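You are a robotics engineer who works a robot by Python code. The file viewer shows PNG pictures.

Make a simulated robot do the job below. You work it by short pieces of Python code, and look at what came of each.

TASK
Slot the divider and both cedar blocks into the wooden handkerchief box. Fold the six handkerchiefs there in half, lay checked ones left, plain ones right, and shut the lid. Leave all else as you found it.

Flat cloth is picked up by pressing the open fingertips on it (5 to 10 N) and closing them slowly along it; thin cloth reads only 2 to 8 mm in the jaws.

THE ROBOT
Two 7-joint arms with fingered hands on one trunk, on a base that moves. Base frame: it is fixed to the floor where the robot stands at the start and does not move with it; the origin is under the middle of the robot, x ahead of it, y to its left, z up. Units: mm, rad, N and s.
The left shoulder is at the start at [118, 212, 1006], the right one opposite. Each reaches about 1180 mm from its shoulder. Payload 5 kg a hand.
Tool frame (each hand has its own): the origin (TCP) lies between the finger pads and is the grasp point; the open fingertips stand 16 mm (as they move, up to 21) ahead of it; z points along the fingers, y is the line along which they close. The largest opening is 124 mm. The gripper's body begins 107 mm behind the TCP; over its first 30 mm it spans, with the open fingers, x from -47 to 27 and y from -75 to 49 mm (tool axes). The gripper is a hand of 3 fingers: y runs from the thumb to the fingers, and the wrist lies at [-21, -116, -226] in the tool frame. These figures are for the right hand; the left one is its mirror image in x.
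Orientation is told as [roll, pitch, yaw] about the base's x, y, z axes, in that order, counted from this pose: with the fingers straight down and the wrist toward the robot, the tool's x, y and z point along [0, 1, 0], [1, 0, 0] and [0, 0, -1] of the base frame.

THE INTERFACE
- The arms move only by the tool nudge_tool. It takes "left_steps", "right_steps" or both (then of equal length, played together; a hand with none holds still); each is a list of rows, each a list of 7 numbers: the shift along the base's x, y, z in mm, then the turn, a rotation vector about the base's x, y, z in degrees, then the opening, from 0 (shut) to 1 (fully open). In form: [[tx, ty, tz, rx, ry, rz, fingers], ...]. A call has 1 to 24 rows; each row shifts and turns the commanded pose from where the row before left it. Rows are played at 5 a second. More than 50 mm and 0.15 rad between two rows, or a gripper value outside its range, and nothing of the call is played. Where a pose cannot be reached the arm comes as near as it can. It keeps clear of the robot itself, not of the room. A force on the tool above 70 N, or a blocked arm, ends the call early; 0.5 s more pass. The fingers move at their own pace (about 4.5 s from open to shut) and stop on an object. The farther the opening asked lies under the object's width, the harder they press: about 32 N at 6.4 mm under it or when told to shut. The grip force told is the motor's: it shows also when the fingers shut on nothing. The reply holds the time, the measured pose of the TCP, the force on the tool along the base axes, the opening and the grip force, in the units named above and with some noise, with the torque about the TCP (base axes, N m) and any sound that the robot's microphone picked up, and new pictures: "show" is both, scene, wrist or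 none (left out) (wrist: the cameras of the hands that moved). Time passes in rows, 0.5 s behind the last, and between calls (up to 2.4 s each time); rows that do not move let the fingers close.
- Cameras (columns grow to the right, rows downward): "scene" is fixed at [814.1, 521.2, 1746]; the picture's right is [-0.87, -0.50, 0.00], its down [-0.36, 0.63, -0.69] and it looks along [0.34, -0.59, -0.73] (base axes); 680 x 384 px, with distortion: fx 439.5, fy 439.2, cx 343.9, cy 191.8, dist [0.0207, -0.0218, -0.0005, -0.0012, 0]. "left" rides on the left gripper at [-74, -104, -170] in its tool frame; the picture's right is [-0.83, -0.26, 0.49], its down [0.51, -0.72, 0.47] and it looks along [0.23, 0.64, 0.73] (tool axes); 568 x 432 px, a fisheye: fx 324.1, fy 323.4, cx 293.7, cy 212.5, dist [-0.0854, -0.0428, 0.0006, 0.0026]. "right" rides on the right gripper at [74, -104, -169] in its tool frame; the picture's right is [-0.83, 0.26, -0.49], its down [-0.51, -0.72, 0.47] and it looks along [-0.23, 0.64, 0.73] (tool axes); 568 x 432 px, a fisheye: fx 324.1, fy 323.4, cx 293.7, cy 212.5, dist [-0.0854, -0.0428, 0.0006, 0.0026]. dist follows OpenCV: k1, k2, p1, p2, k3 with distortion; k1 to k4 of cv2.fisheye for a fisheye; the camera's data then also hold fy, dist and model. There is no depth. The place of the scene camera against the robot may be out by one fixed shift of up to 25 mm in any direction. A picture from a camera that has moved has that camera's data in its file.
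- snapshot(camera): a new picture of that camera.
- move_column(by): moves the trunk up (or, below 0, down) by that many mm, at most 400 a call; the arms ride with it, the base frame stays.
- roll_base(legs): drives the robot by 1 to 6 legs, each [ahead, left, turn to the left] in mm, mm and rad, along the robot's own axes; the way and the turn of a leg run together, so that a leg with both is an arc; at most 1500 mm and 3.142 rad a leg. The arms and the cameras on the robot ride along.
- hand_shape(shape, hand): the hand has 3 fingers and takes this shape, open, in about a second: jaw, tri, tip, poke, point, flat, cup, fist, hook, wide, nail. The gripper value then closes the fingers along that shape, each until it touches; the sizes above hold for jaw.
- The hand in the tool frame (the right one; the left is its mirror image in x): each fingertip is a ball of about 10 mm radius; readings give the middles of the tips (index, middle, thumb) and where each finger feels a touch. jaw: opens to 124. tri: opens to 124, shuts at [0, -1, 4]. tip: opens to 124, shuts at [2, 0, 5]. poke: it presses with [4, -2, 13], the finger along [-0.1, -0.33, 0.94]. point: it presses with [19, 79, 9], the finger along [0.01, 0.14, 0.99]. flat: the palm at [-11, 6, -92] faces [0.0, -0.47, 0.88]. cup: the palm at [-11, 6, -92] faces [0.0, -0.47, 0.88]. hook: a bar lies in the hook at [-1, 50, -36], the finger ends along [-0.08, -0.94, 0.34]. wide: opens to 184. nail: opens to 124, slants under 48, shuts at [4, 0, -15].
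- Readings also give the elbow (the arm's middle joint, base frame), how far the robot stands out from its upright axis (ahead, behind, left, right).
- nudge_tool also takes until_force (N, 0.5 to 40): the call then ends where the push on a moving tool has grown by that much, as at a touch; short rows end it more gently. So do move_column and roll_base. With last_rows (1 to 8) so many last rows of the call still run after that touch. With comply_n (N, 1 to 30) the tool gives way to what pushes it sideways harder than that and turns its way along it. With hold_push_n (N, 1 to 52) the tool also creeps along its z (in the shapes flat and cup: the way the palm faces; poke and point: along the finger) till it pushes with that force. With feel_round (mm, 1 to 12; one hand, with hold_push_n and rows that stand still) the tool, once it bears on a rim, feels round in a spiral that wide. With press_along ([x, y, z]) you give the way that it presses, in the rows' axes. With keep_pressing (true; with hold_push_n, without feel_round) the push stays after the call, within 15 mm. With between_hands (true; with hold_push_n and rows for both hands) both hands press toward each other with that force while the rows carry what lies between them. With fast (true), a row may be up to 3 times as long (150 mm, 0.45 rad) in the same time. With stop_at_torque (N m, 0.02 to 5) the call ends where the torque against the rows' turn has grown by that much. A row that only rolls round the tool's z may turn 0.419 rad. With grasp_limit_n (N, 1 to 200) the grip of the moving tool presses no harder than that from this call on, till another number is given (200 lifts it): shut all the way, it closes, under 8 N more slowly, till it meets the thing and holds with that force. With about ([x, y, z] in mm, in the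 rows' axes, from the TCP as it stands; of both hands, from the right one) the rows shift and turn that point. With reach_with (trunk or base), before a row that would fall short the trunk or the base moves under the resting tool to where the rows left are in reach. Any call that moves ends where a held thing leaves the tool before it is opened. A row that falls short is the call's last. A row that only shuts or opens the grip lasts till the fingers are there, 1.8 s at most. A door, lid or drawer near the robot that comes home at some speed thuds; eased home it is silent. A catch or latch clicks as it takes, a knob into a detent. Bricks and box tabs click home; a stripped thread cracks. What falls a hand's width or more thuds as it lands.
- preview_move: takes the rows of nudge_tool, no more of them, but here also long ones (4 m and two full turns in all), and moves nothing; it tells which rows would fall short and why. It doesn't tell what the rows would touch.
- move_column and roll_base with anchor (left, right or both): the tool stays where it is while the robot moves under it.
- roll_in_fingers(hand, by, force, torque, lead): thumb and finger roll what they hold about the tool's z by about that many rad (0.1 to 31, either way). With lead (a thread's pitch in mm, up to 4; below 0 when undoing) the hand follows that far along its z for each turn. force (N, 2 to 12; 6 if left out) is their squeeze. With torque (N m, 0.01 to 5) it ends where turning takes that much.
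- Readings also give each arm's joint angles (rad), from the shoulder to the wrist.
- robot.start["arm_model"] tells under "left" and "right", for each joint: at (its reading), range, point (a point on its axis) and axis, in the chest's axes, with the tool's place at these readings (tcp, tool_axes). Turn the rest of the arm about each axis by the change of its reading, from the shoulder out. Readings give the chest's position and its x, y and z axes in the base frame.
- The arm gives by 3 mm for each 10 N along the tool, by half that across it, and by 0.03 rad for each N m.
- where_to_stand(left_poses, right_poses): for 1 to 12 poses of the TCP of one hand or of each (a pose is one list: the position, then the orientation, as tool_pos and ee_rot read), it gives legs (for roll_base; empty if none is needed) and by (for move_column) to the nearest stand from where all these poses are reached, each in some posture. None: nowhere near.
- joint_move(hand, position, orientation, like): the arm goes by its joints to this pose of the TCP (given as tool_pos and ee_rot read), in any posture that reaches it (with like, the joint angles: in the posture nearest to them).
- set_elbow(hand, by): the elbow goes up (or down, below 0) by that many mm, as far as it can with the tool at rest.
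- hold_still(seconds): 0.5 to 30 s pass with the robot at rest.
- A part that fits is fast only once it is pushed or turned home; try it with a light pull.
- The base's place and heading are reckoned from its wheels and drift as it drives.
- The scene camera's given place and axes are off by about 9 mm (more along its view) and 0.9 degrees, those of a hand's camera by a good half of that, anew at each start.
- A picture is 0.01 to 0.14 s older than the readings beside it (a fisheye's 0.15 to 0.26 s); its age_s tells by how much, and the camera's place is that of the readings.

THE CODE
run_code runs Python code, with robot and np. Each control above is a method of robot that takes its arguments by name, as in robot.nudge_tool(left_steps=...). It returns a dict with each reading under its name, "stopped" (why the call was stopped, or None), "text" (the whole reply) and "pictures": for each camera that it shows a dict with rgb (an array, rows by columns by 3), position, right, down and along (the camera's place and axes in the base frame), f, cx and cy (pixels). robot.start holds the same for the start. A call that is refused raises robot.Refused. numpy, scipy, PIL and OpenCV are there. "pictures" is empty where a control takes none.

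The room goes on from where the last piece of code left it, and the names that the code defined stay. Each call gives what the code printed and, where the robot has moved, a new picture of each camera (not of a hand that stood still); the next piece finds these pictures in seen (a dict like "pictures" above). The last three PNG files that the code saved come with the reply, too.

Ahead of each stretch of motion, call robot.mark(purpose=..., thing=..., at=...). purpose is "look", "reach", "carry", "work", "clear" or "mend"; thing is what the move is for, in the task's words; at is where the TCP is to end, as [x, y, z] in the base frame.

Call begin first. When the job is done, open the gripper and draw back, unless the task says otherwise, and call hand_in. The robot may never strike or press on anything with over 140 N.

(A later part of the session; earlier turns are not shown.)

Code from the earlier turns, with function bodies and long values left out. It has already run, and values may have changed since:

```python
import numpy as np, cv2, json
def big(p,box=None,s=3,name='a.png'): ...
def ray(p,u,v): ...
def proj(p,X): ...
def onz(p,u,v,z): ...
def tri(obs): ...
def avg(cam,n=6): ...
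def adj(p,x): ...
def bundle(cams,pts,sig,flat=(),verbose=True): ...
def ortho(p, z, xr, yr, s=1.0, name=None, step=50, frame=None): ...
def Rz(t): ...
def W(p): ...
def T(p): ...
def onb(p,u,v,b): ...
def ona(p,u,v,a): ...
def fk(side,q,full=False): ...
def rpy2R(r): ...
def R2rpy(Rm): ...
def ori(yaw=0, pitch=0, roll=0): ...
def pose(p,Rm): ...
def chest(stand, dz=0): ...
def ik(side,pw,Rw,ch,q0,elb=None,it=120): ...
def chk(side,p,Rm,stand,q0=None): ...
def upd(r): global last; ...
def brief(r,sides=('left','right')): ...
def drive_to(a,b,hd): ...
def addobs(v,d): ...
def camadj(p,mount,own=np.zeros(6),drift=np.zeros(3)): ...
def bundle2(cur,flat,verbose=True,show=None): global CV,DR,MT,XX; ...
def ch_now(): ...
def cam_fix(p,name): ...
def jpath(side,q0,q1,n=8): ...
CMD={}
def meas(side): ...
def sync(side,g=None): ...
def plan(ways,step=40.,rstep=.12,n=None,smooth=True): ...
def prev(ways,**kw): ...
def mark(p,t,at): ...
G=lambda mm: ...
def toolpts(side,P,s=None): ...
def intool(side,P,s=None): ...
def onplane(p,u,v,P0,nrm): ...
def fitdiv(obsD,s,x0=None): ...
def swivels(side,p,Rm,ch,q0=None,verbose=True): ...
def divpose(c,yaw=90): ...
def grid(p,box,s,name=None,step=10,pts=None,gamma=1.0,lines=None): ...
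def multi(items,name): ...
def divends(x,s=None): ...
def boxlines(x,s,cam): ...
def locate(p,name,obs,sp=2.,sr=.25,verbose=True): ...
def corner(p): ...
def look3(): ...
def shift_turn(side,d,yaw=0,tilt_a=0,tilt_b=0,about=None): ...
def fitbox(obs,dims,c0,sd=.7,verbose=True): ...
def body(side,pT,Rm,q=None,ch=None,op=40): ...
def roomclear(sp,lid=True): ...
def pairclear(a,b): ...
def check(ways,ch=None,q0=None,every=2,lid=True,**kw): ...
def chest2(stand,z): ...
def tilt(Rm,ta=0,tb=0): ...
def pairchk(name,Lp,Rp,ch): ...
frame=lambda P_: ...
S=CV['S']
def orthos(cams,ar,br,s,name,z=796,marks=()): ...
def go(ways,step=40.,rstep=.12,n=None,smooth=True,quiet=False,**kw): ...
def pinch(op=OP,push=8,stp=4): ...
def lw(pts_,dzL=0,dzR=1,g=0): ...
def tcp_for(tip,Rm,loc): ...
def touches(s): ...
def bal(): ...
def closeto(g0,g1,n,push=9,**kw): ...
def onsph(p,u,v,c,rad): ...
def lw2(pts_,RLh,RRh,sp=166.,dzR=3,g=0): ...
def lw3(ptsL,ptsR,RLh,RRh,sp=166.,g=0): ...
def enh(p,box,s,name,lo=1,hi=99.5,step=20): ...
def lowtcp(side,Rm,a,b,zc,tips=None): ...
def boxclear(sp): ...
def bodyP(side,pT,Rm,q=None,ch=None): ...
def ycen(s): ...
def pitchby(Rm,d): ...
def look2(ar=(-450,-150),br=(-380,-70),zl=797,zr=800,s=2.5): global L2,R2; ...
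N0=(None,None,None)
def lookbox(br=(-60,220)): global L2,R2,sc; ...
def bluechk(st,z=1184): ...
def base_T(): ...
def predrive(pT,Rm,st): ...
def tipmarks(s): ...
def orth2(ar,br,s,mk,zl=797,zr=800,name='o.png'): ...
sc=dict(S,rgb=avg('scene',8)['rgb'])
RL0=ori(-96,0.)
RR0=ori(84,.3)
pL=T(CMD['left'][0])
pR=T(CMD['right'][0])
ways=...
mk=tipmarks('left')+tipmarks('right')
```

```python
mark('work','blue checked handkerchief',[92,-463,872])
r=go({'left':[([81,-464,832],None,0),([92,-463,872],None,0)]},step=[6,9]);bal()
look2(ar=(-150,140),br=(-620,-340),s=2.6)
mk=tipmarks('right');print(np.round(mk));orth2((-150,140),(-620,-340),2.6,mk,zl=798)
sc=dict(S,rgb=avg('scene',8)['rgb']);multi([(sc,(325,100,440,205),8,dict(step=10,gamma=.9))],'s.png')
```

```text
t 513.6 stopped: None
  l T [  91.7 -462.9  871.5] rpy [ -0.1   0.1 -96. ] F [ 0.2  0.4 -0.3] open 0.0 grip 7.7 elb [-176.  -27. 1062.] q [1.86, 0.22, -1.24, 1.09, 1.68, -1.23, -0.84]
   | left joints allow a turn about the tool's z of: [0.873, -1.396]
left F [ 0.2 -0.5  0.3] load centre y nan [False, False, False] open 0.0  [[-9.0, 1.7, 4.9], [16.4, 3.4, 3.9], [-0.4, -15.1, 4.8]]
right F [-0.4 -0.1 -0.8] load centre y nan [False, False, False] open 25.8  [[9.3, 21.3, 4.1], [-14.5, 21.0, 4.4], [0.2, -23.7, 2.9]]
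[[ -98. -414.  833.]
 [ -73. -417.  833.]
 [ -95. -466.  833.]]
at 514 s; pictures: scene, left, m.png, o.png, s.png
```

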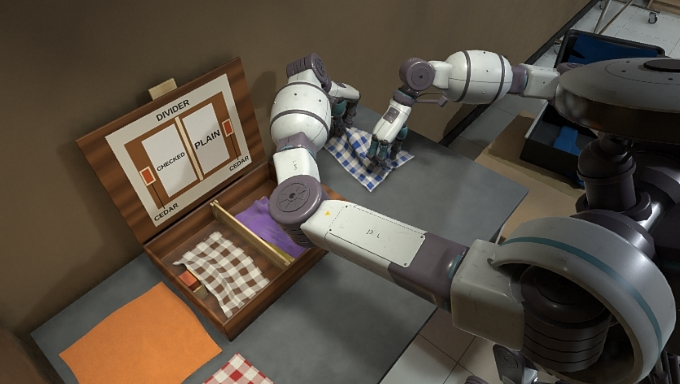

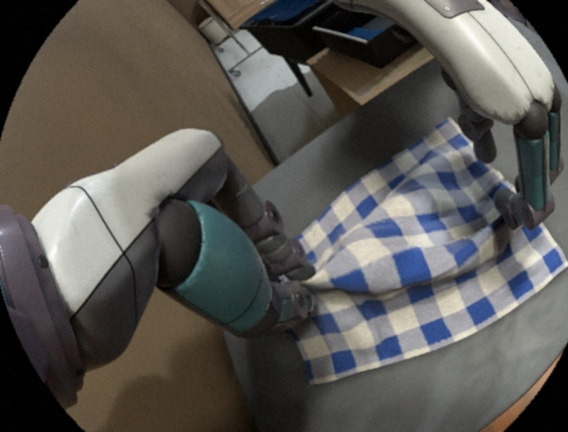

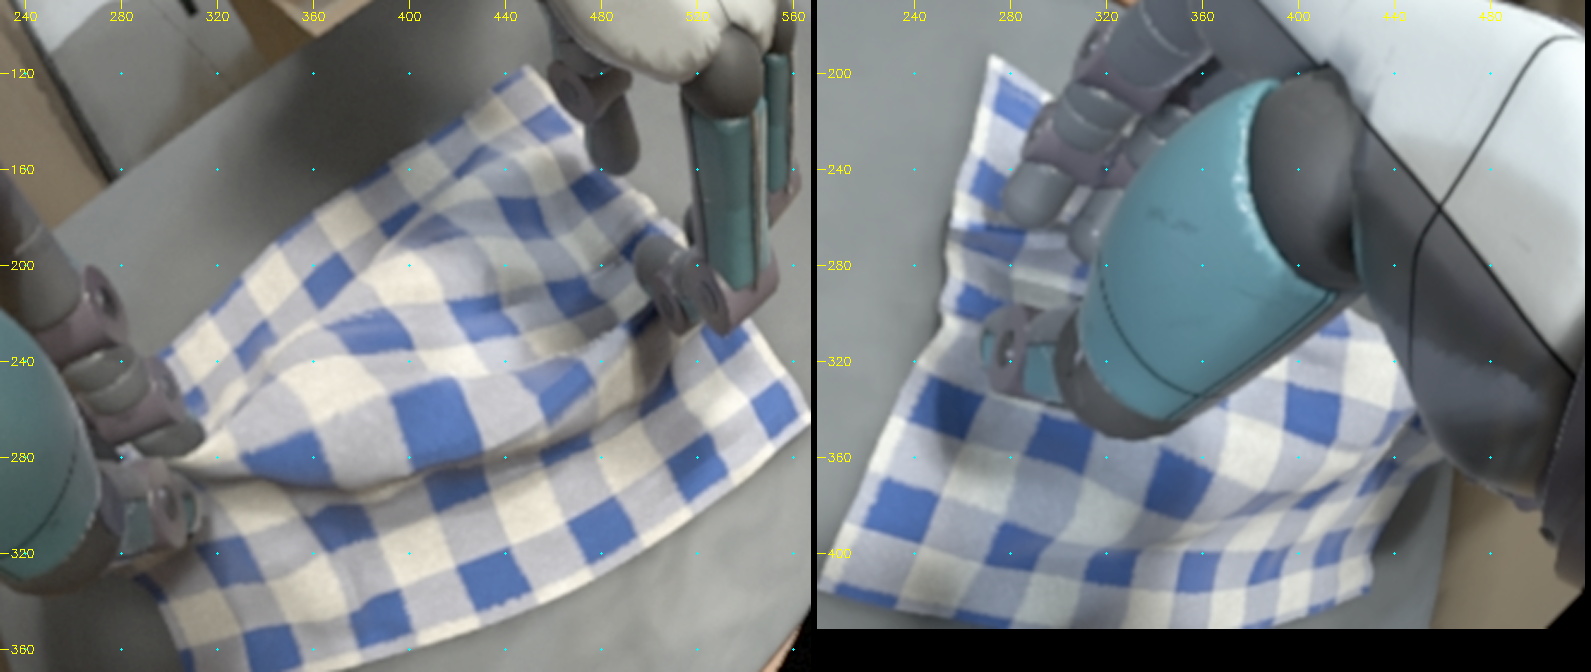

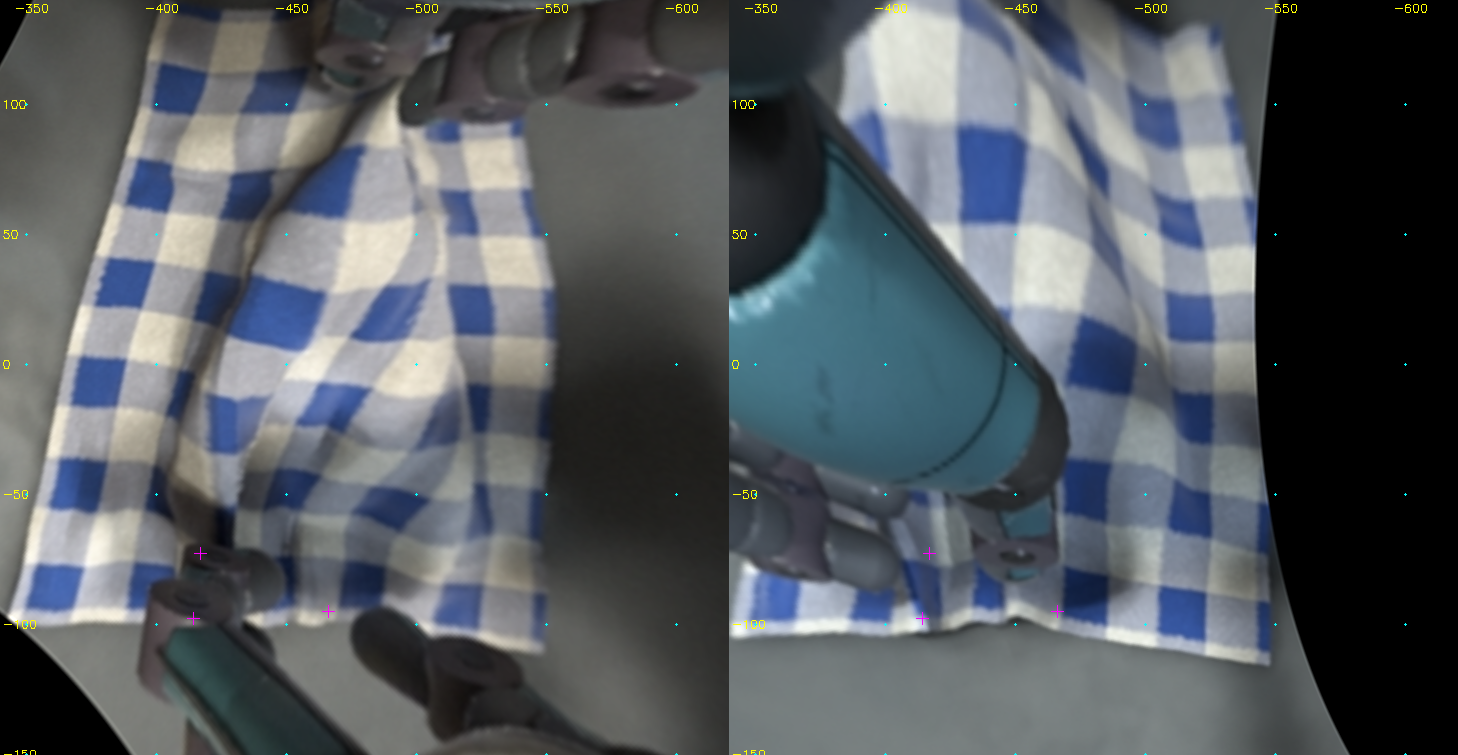

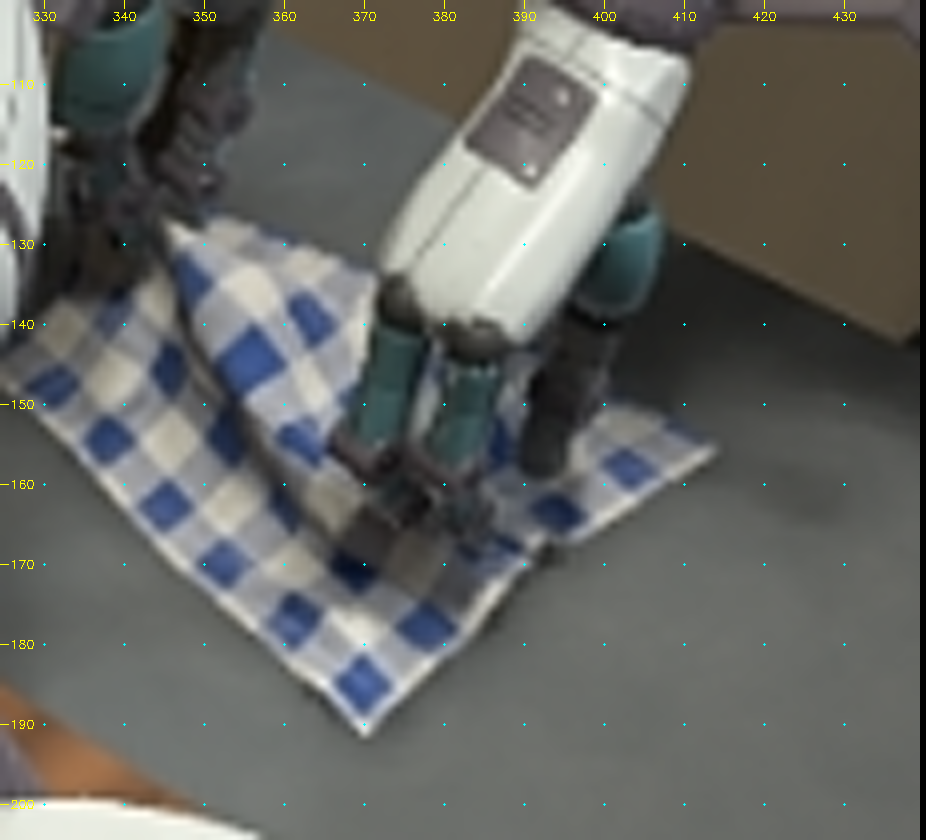

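```python
RR0=ori(87,.3)
mark('reach','blue checked handkerchief',[-58,-430,816])
ways={'right':[([-58,-430,852],RR0,G(32)),([-58,-430,822],RR0,G(32))]}
check(ways,step=[12,7],every=3)
r=go(ways,step=[12,7],quiet=True)
r=go({'right':[N0]},n=[5],hold_push_n=4.5,grasp_limit_n=200);bal()
look2(ar=(-150,140),br=(-620,-340),s=2.6)
mk=tipmarks('right');print(np.round(mk));orth2((-150,140),(-620,-340),2.6,mk,zl=798)
```

```text
0 (89, 7, 8) l e0 elb[-176, -28, 1062] {'back': (24, 10)} | r e0 elb[-398, -838, 1027] {}
3 (72, 7, 8) l e0 elb[-176, -28, 1062] {'back': (24, 10)} | r e0 elb[-384, -826, 1025] {}
6 (70, 7, 9) l e0 elb[-176, -28, 1062] {'back': (24, 10)} | r e0 elb[-387, -825, 1017] {}
7 (69, 7, 9) l e0 elb[-176, -28, 1062] {'back': (24, 10)} | r e0 elb[-388, -824, 1014] {}
t 517.2 stopped: None
  r T [ -58.1 -431.   818. ] rpy [-0.2 -0.4 86.7] F [ 0.6 -0.6  1.3] open 34.6 grip 4.8 elb [-390. -824. 1009.] q [1.6, 0.79, -1.13, 1.73, 1.69, -1.21, -0.83]
   | left_mean force: [0.23, 0.63, -0.24]
   | right_mean force: [0.51, -0.57, 1.76]
   | right joints allow a turn about the tool's z of: [3.316, -0.873]
left F [ 0.  -0.5  0.3] load centre y nan [False, False, False] open 0.0  [[-9.0, 1.7, 4.9], [16.4, 3.4, 3.9], [-0.4, -15.1, 4.8]]
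right F [-0.7 -0.5 -1.3] load centre y 16 [False, False, False] open 34.6  [[9.0, 26.3, 4.3], [-15.3, 24.6, 5.2], [0.1, -27.4, 3.4]]
[[ -68. -402.  802.]
 [ -43. -404.  802.]
 [ -64. -463.  802.]]
at 517 s; pictures: scene, right, m.png, o.png
```

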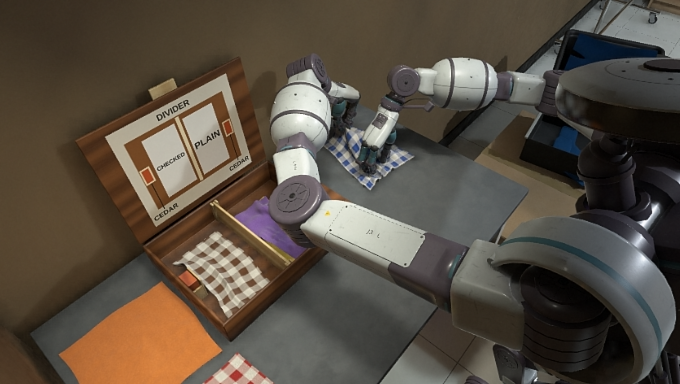

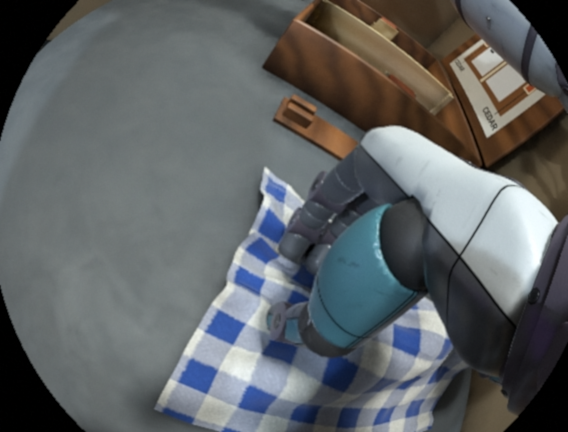

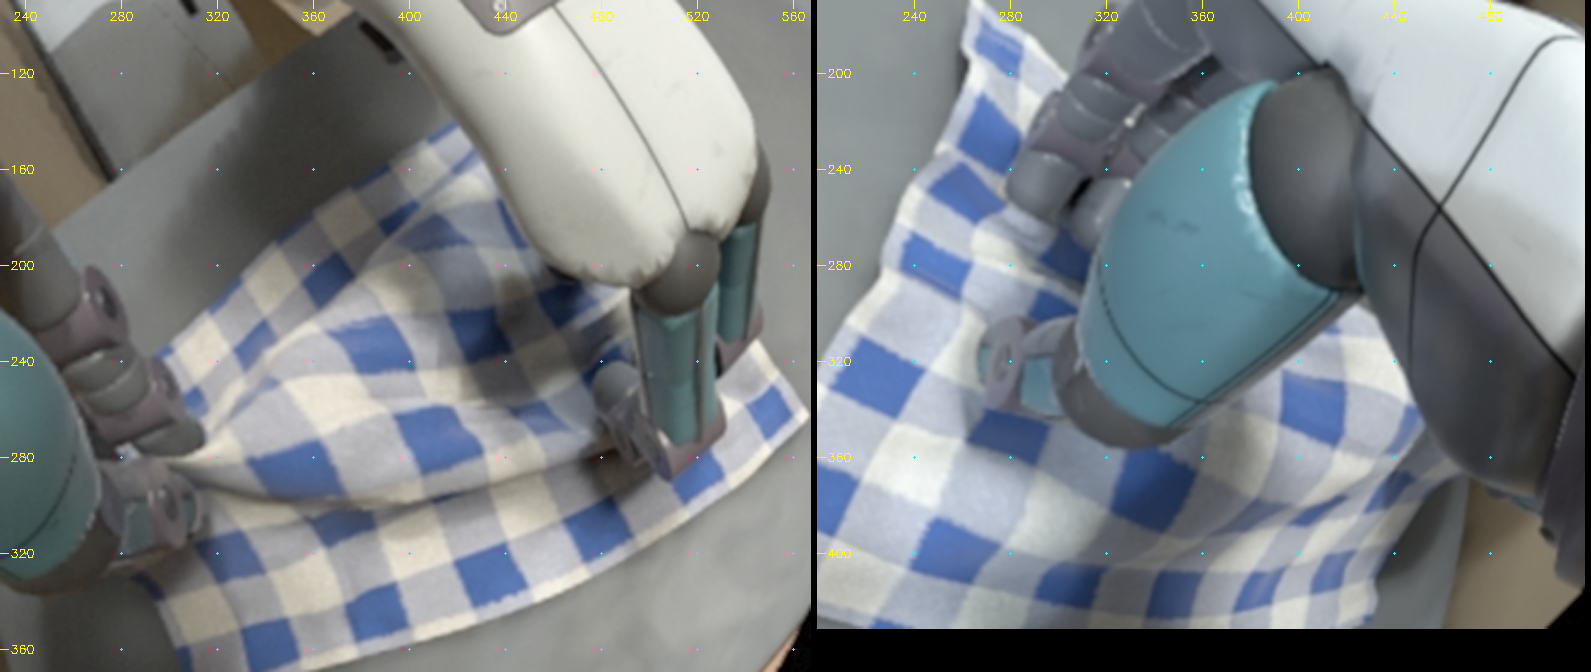

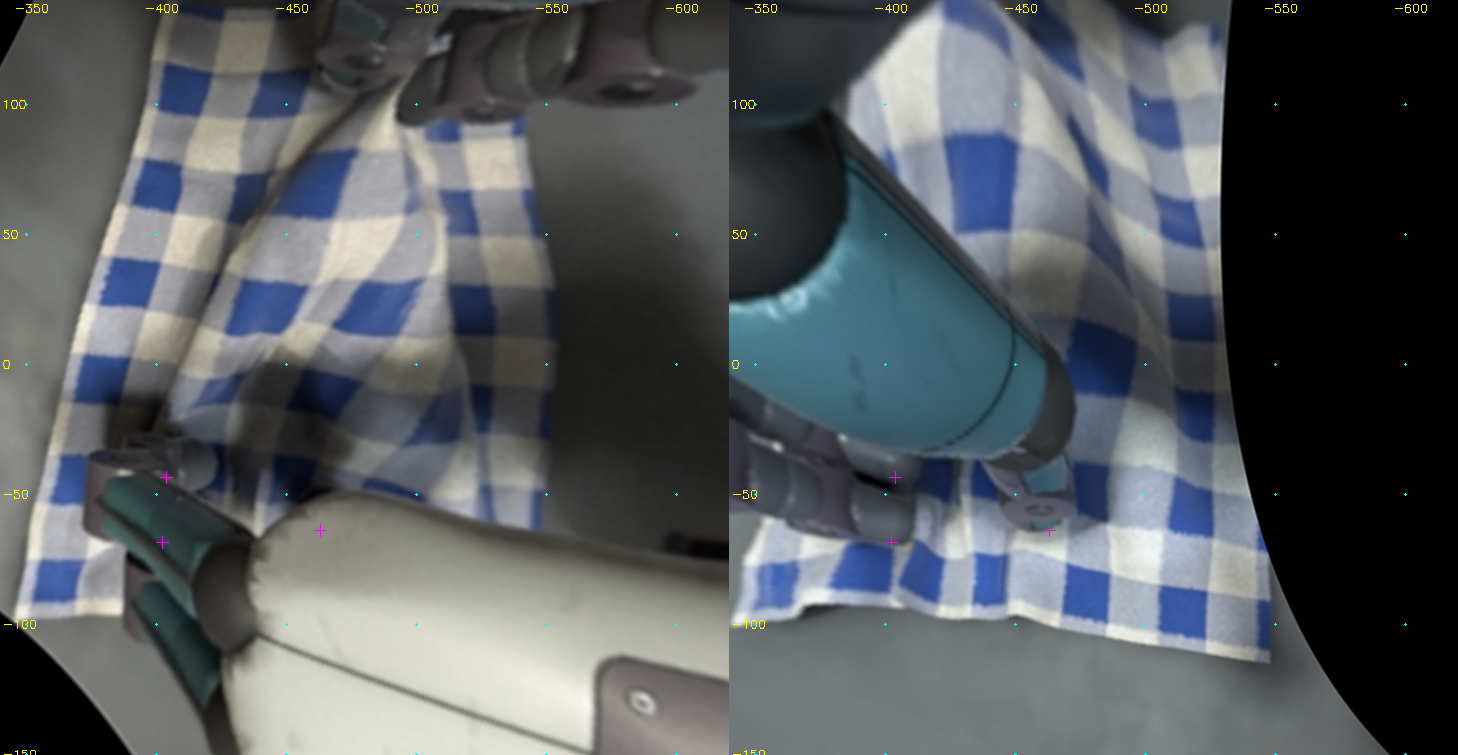

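```python
r=go({'right':[N0]},n=[4],hold_push_n=5.5);bal()
R2=cam_fix(avg('right',8),'right');multi([(R2,(220,200,360,360),5.5,dict(step=20,gamma=.8))],'m.png')
```

```text
t 518.6 stopped: None
  r T [ -58.2 -430.5  815.8] rpy [-0.2 -0.3 86.7] F [0.6 0.2 5.5] open 23.8 grip 0.9 elb [-390. -823. 1008.] q [1.6, 0.79, -1.13, 1.73, 1.69, -1.21, -0.83]
   | left_mean force: [0.3, 0.55, -0.18]
   | right_mean force: [0.53, -0.22, 2.84]
   | right_touch: [-, -, [4.9, -24.7, 15.5]]
   | right joints allow a turn about the tool's z of: [3.316, -0.873]
left F [ 0.1 -0.6  0.2] load centre y nan [False, False, False] open 0.0  [[-9.0, 1.7, 4.9], [16.4, 3.4, 3.9], [-0.4, -15.1, 4.8]]
right F [-0.6  0.3 -5.5] load centre y -28 [False, False, True] open 23.8  [[8.6, 19.6, 4.9], [-14.7, 19.3, 4.5], [1.5, -20.4, 2.7]]
at 519 s; pictures: scene, right, m.png
```

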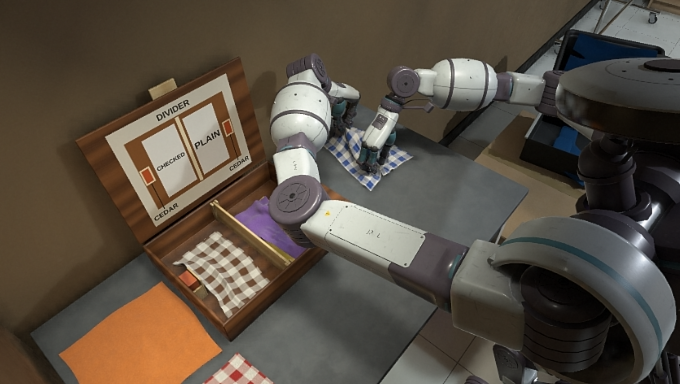

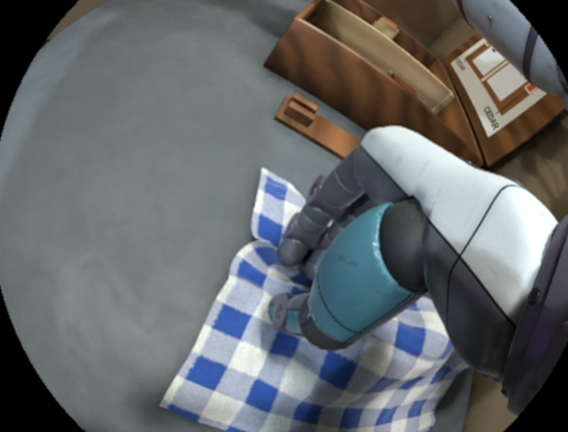

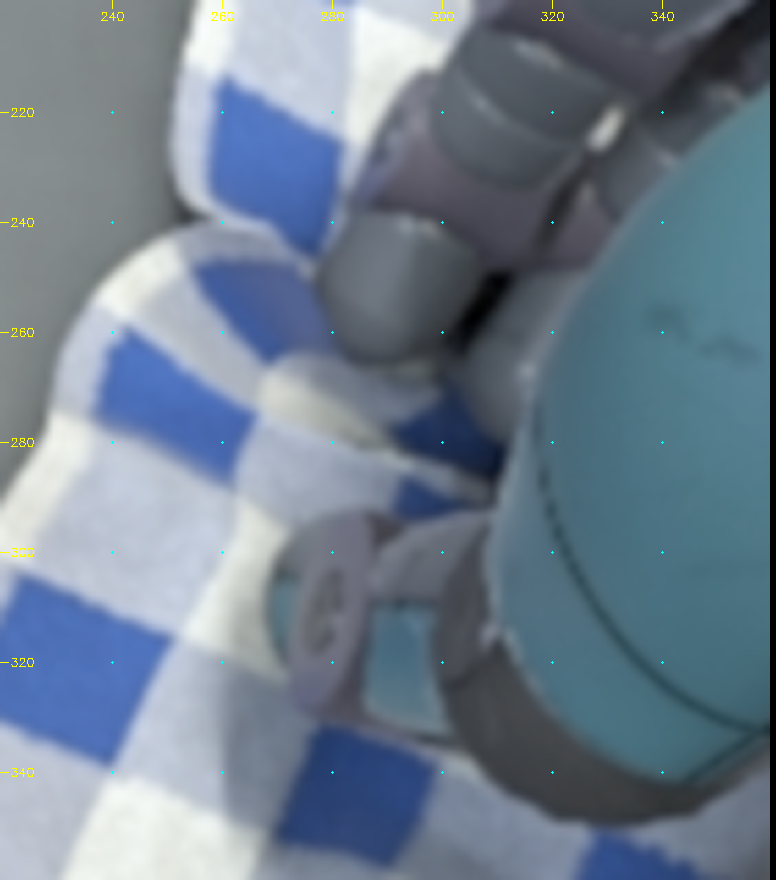

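```python
mark('work','blue checked handkerchief',[-58,-430,816])
RR0=ori(87,-.2)
r=go({'right':[(None,RR0,0)]},n=[10],hold_push_n=4,grasp_limit_n=7.5);bal()
look2(ar=(-150,140),br=(-620,-340),s=2.6)
multi([(R2,(220,200,360,360),5.5,dict(step=20,gamma=.8))],'o.png')
```

```text
t 521.3 stopped: None
  r T [ -57.6 -430.4  814.8] rpy [-0.1  0.2 86.7] F [0.6 1.4 4.5] open 12.2 grip 7.3 elb [-388. -822. 1008.] q [1.6, 0.79, -1.13, 1.73, 1.68, -1.21, -0.83]
   | right_touch: [[13.8, 11.9, 14.3], -, -]
   | right joints allow a turn about the tool's z of: [3.316, -0.873]
left F [ 0.2 -0.7  0.2] load centre y nan [False, False, False] open 0.0  [[-9.0, 1.7, 4.9], [16.4, 3.4, 3.9], [-0.4, -15.1, 4.8]]
right F [-0.6  1.5 -4.5] load centre y 2 [True, False, False] open 12.2  [[8.8, 11.2, 4.0], [-14.8, 12.7, 3.5], [1.5, -9.8, 0.8]]
at 521 s; pictures: scene, right, m.png, o.png
```

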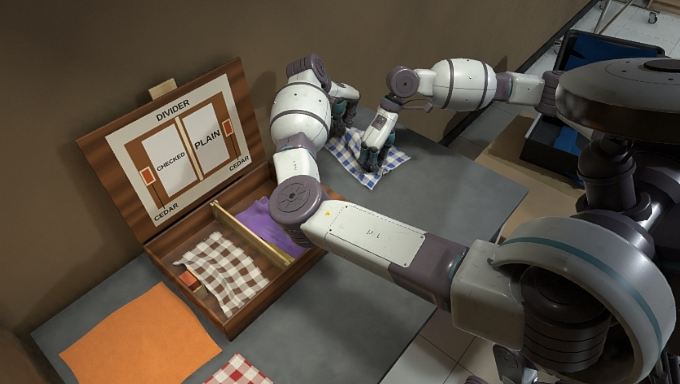

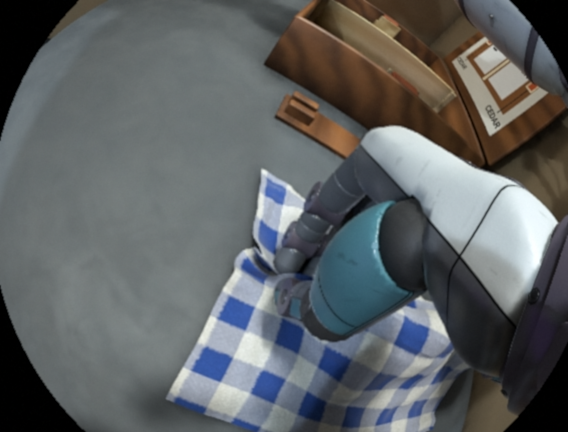

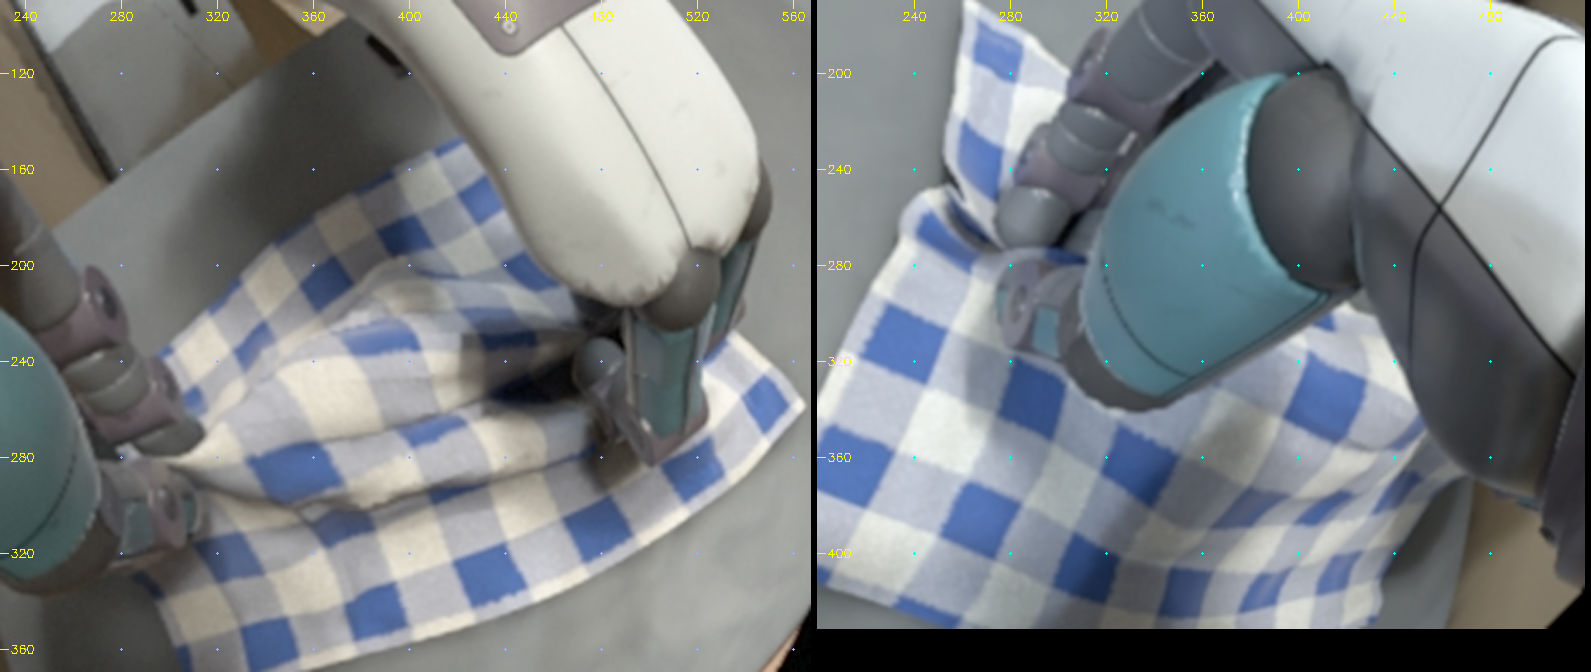

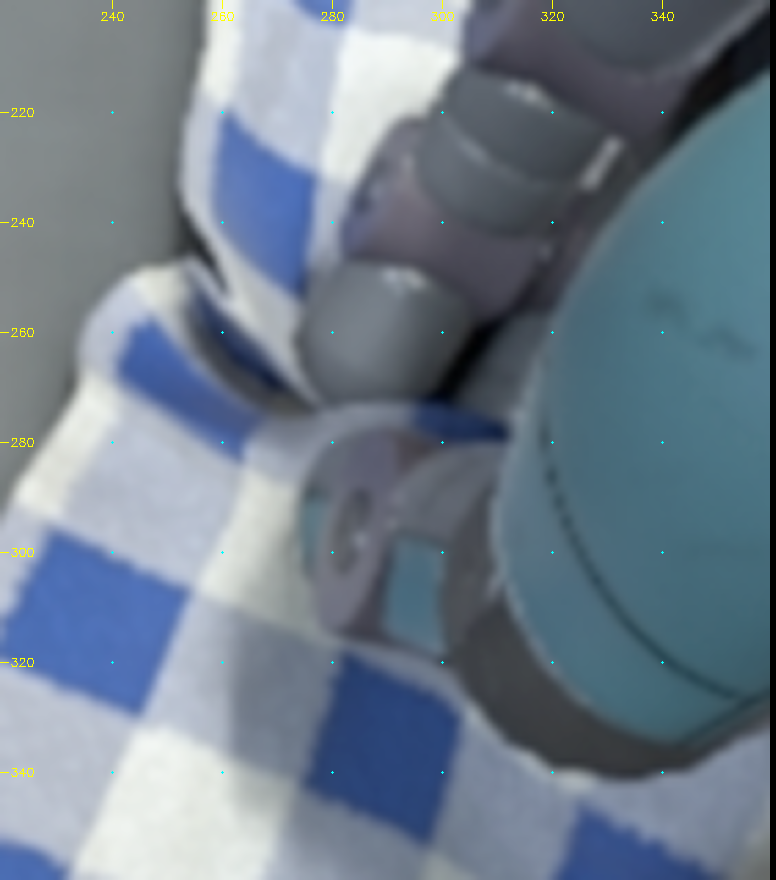

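```python
pR=T(meas('right')[0])
r=go({'right':[([pR[0],pR[1],817.5],None,0),(None,None,0)]},n=[2,5]);bal()
R2=cam_fix(avg('right',8),'right');multi([(R2,(220,200,360,360),5.5,dict(step=20,gamma=.8))],'m.png')
```

```text
t 523.0 stopped: None
  r T [ -57.5 -431.2  816.6] rpy [-0.1  0.3 86.7] F [ 0.2 -0.1  0.8] open 9.0 grip 7.8 elb [-388. -823. 1009.] q [1.6, 0.79, -1.13, 1.73, 1.68, -1.22, -0.82]
   | left_mean force: [0.39, 0.59, -0.13]
   | right_mean force: [0.28, -0.12, 0.89]
   | right joints allow a turn about the tool's z of: [3.316, -0.873]
left F [ 0.2 -0.7  0.1] load centre y nan [False, False, False] open 0.0  [[-9.0, 1.7, 4.9], [16.4, 3.4, 3.9], [-0.4, -15.1, 4.8]]
right F [-0.2 -0.1 -0.8] load centre y nan [False, False, False] open 9.0  [[8.9, 11.3, 3.1], [-15.0, 10.3, 2.8], [0.6, -8.1, 0.8]]
at 523 s; pictures: scene, m.png
```

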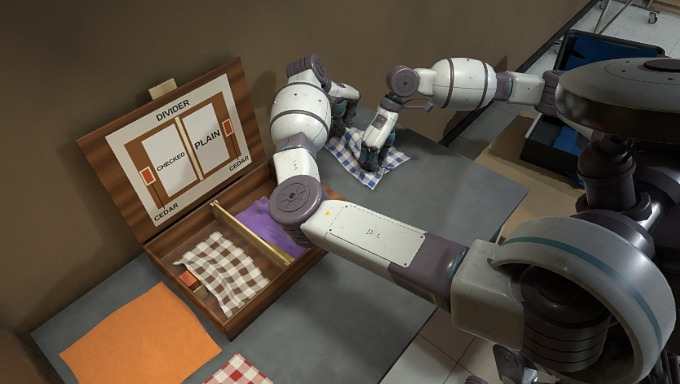

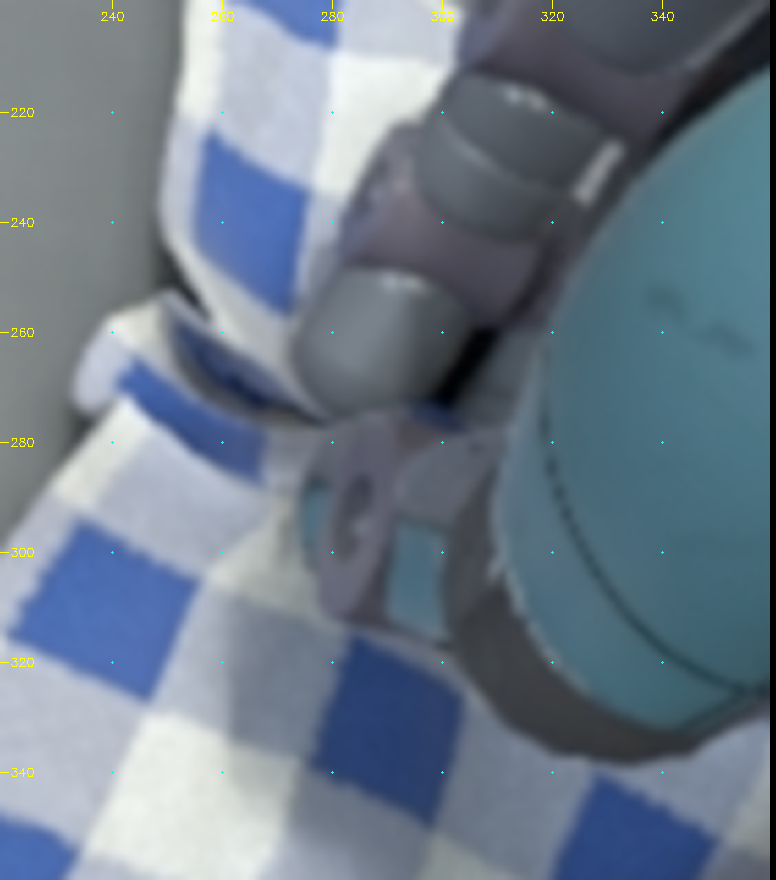

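```python
mark('carry','blue checked handkerchief',[-82,100,835])
r=go({'right':[([-60,-432,836],None,0),([-68,-436,875],None,0)]},step=[6,9]);bal()
look2(ar=(-150,140),br=(-620,-340),s=2.6)
sc=dict(S,rgb=avg('scene',8)['rgb']);multi([(sc,(325,90,440,205),8,dict(step=10,gamma=.9))],'o.png')
```

```text
t 525.2 stopped: None
  r T [ -68.9 -436.6  875. ] rpy [-0.2  0.3 86.8] F [ 0.4 -0.2  0.6] open 8.4 grip 7.5 elb [-391. -832. 1029.] q [1.65, 0.82, -1.09, 1.79, 1.72, -1.28, -0.76]
   | right joints allow a turn about the tool's z of: [3.316, -1.745]
left F [ 0.2 -0.8  0.1] load centre y nan [False, False, False] open 0.0  [[-9.0, 1.7, 4.9], [16.4, 3.4, 3.9], [-0.4, -15.1, 4.8]]
right F [-0.4 -0.2 -0.6] load centre y nan [False, False, False] open 8.4  [[9.1, 9.9, 3.3], [-15.0, 10.3, 2.8], [0.6, -8.1, 0.8]]
at 525 s; pictures: scene, right, m.png, o.png
```

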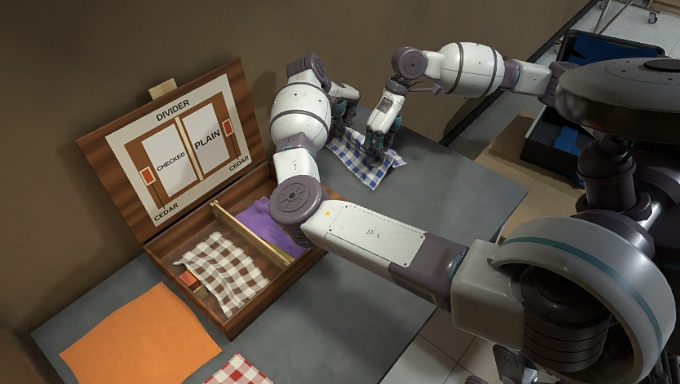

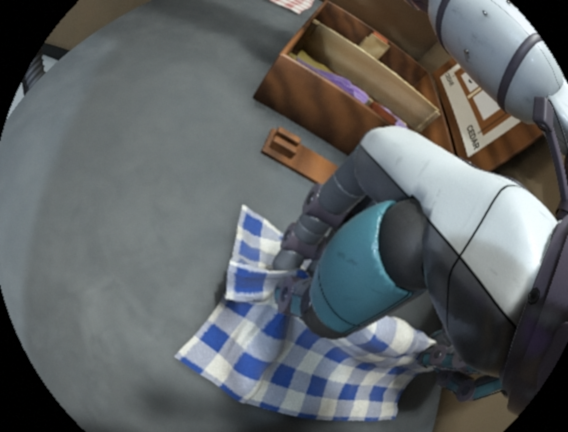

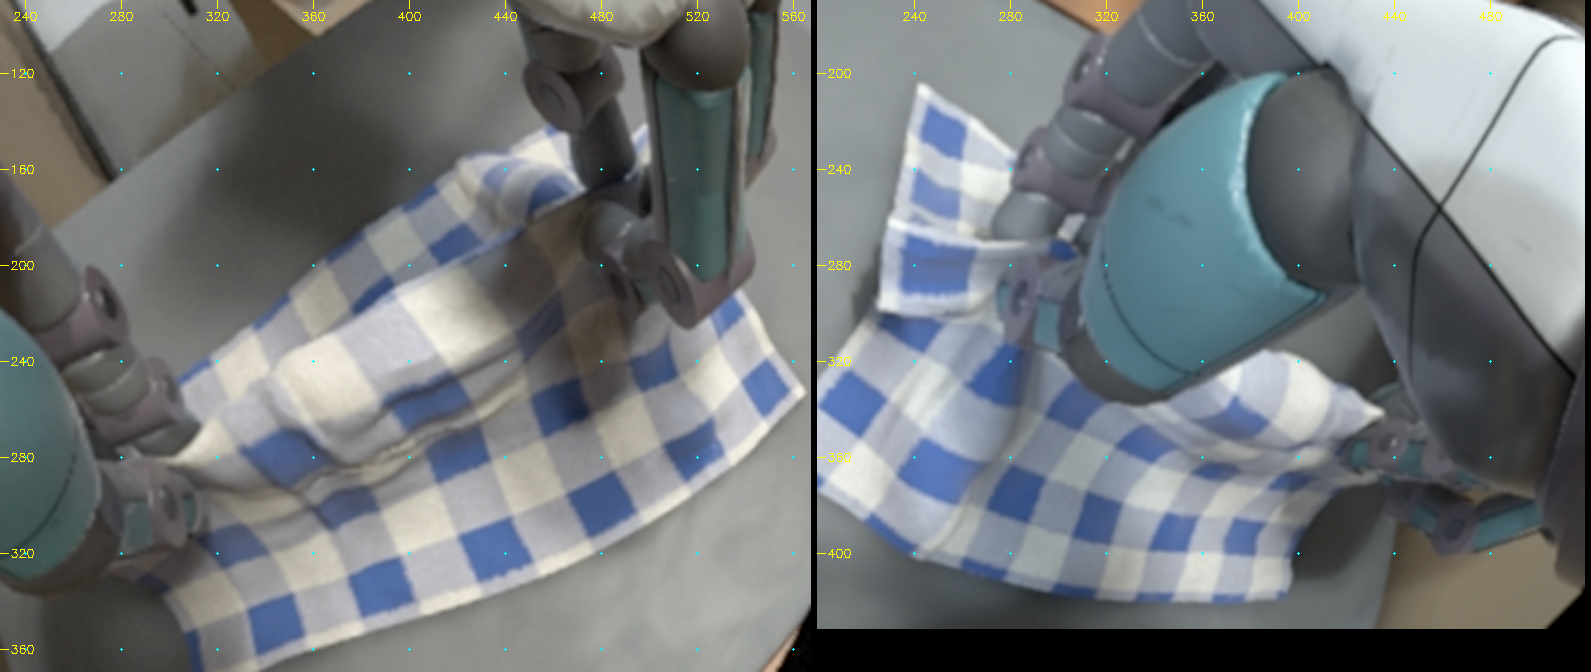

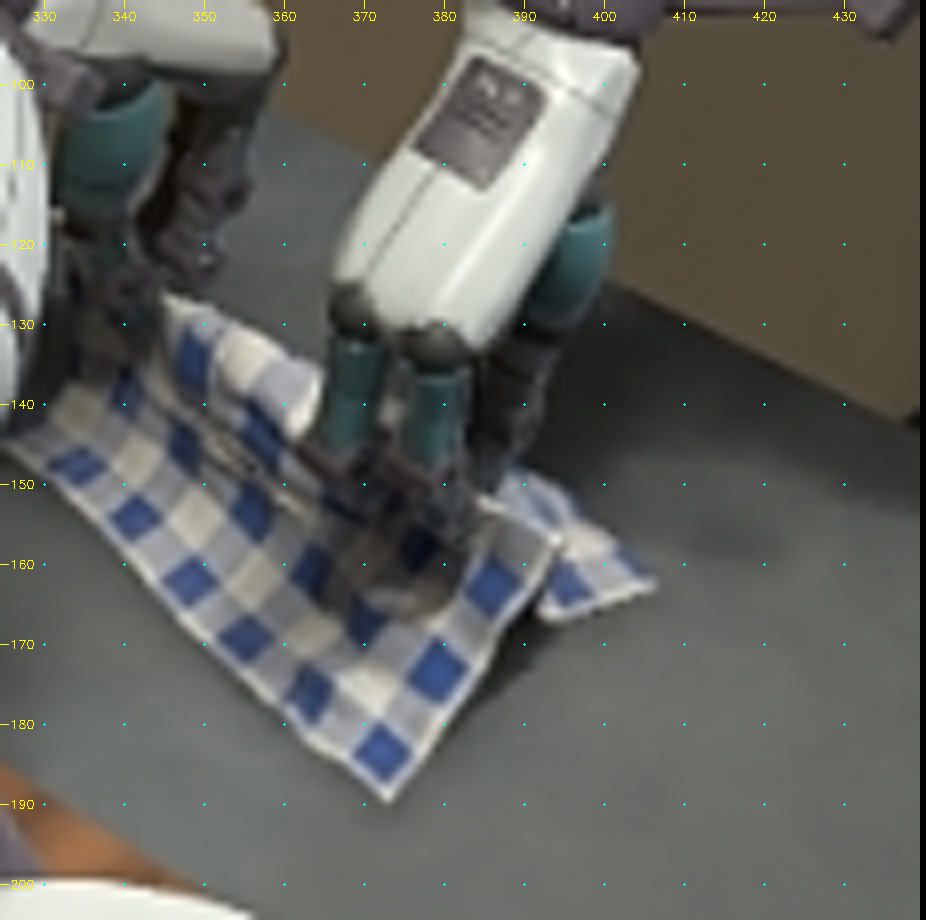

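```python
ways={'left':[([90,-455,915],tilt(ori(-94),0,-3),0),([84,-420,968],tilt(ori(-90),0,-7),0)],
      'right':[([-73,-437,918],tilt(ori(88),0,-1),0),([-81,-420,971],tilt(ori(90),0,-2),0)]}
r=go(ways,step=13);bal()
L2=cam_fix(avg('left',8),'left');R2=cam_fix(avg('right',8),'right');sc=dict(S,rgb=avg('scene',8)['rgb'])
multi([(L2,(220,100,568,400),2.3,dict(step=40,gamma=.7)),(R2,(160,190,480,432),2.5,dict(step=40,gamma=.7))],'m.png')
multi([(sc,(300,80,420,190),8,dict(step=10,gamma=.8))],'o.png')
```

```text
t 527.6 stopped: None
  l T [  84.5 -420.1  967.3] rpy [  7.    0.  -89.8] F [0.1 0.4 0.5] open 0.0 grip 7.4 elb [-178.   47. 1103.] q [1.94, 0.37, -1.23, 1.36, 1.6, -1.19, -0.61]
  r T [ -81.  -420.6  970.4] rpy [-2.  -0.2 89.9] F [ 0.4 -0.6  0.6] open 8.3 grip 7.2 elb [-372. -832. 1068.] q [1.77, 0.81, -1.05, 1.84, 1.79, -1.36, -0.71]
   | left joints allow a turn about the tool's z of: [2.269, -1.396]
   | right joints allow a turn about the tool's z of: [3.316, -2.094]
left F [ 0.2 -0.4 -0.5] load centre y nan [False, False, False] open 0.0  [[-9.0, 1.7, 4.9], [16.4, 3.4, 3.9], [-0.4, -15.1, 4.8]]
right F [-0.4 -0.6 -0.6] load centre y nan [False, False, False] open 8.3  [[9.1, 9.9, 3.3], [-15.0, 10.3, 2.8], [0.6, -8.1, 0.8]]
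at 529 s; pictures: scene, right, left, m.png, o.png
```

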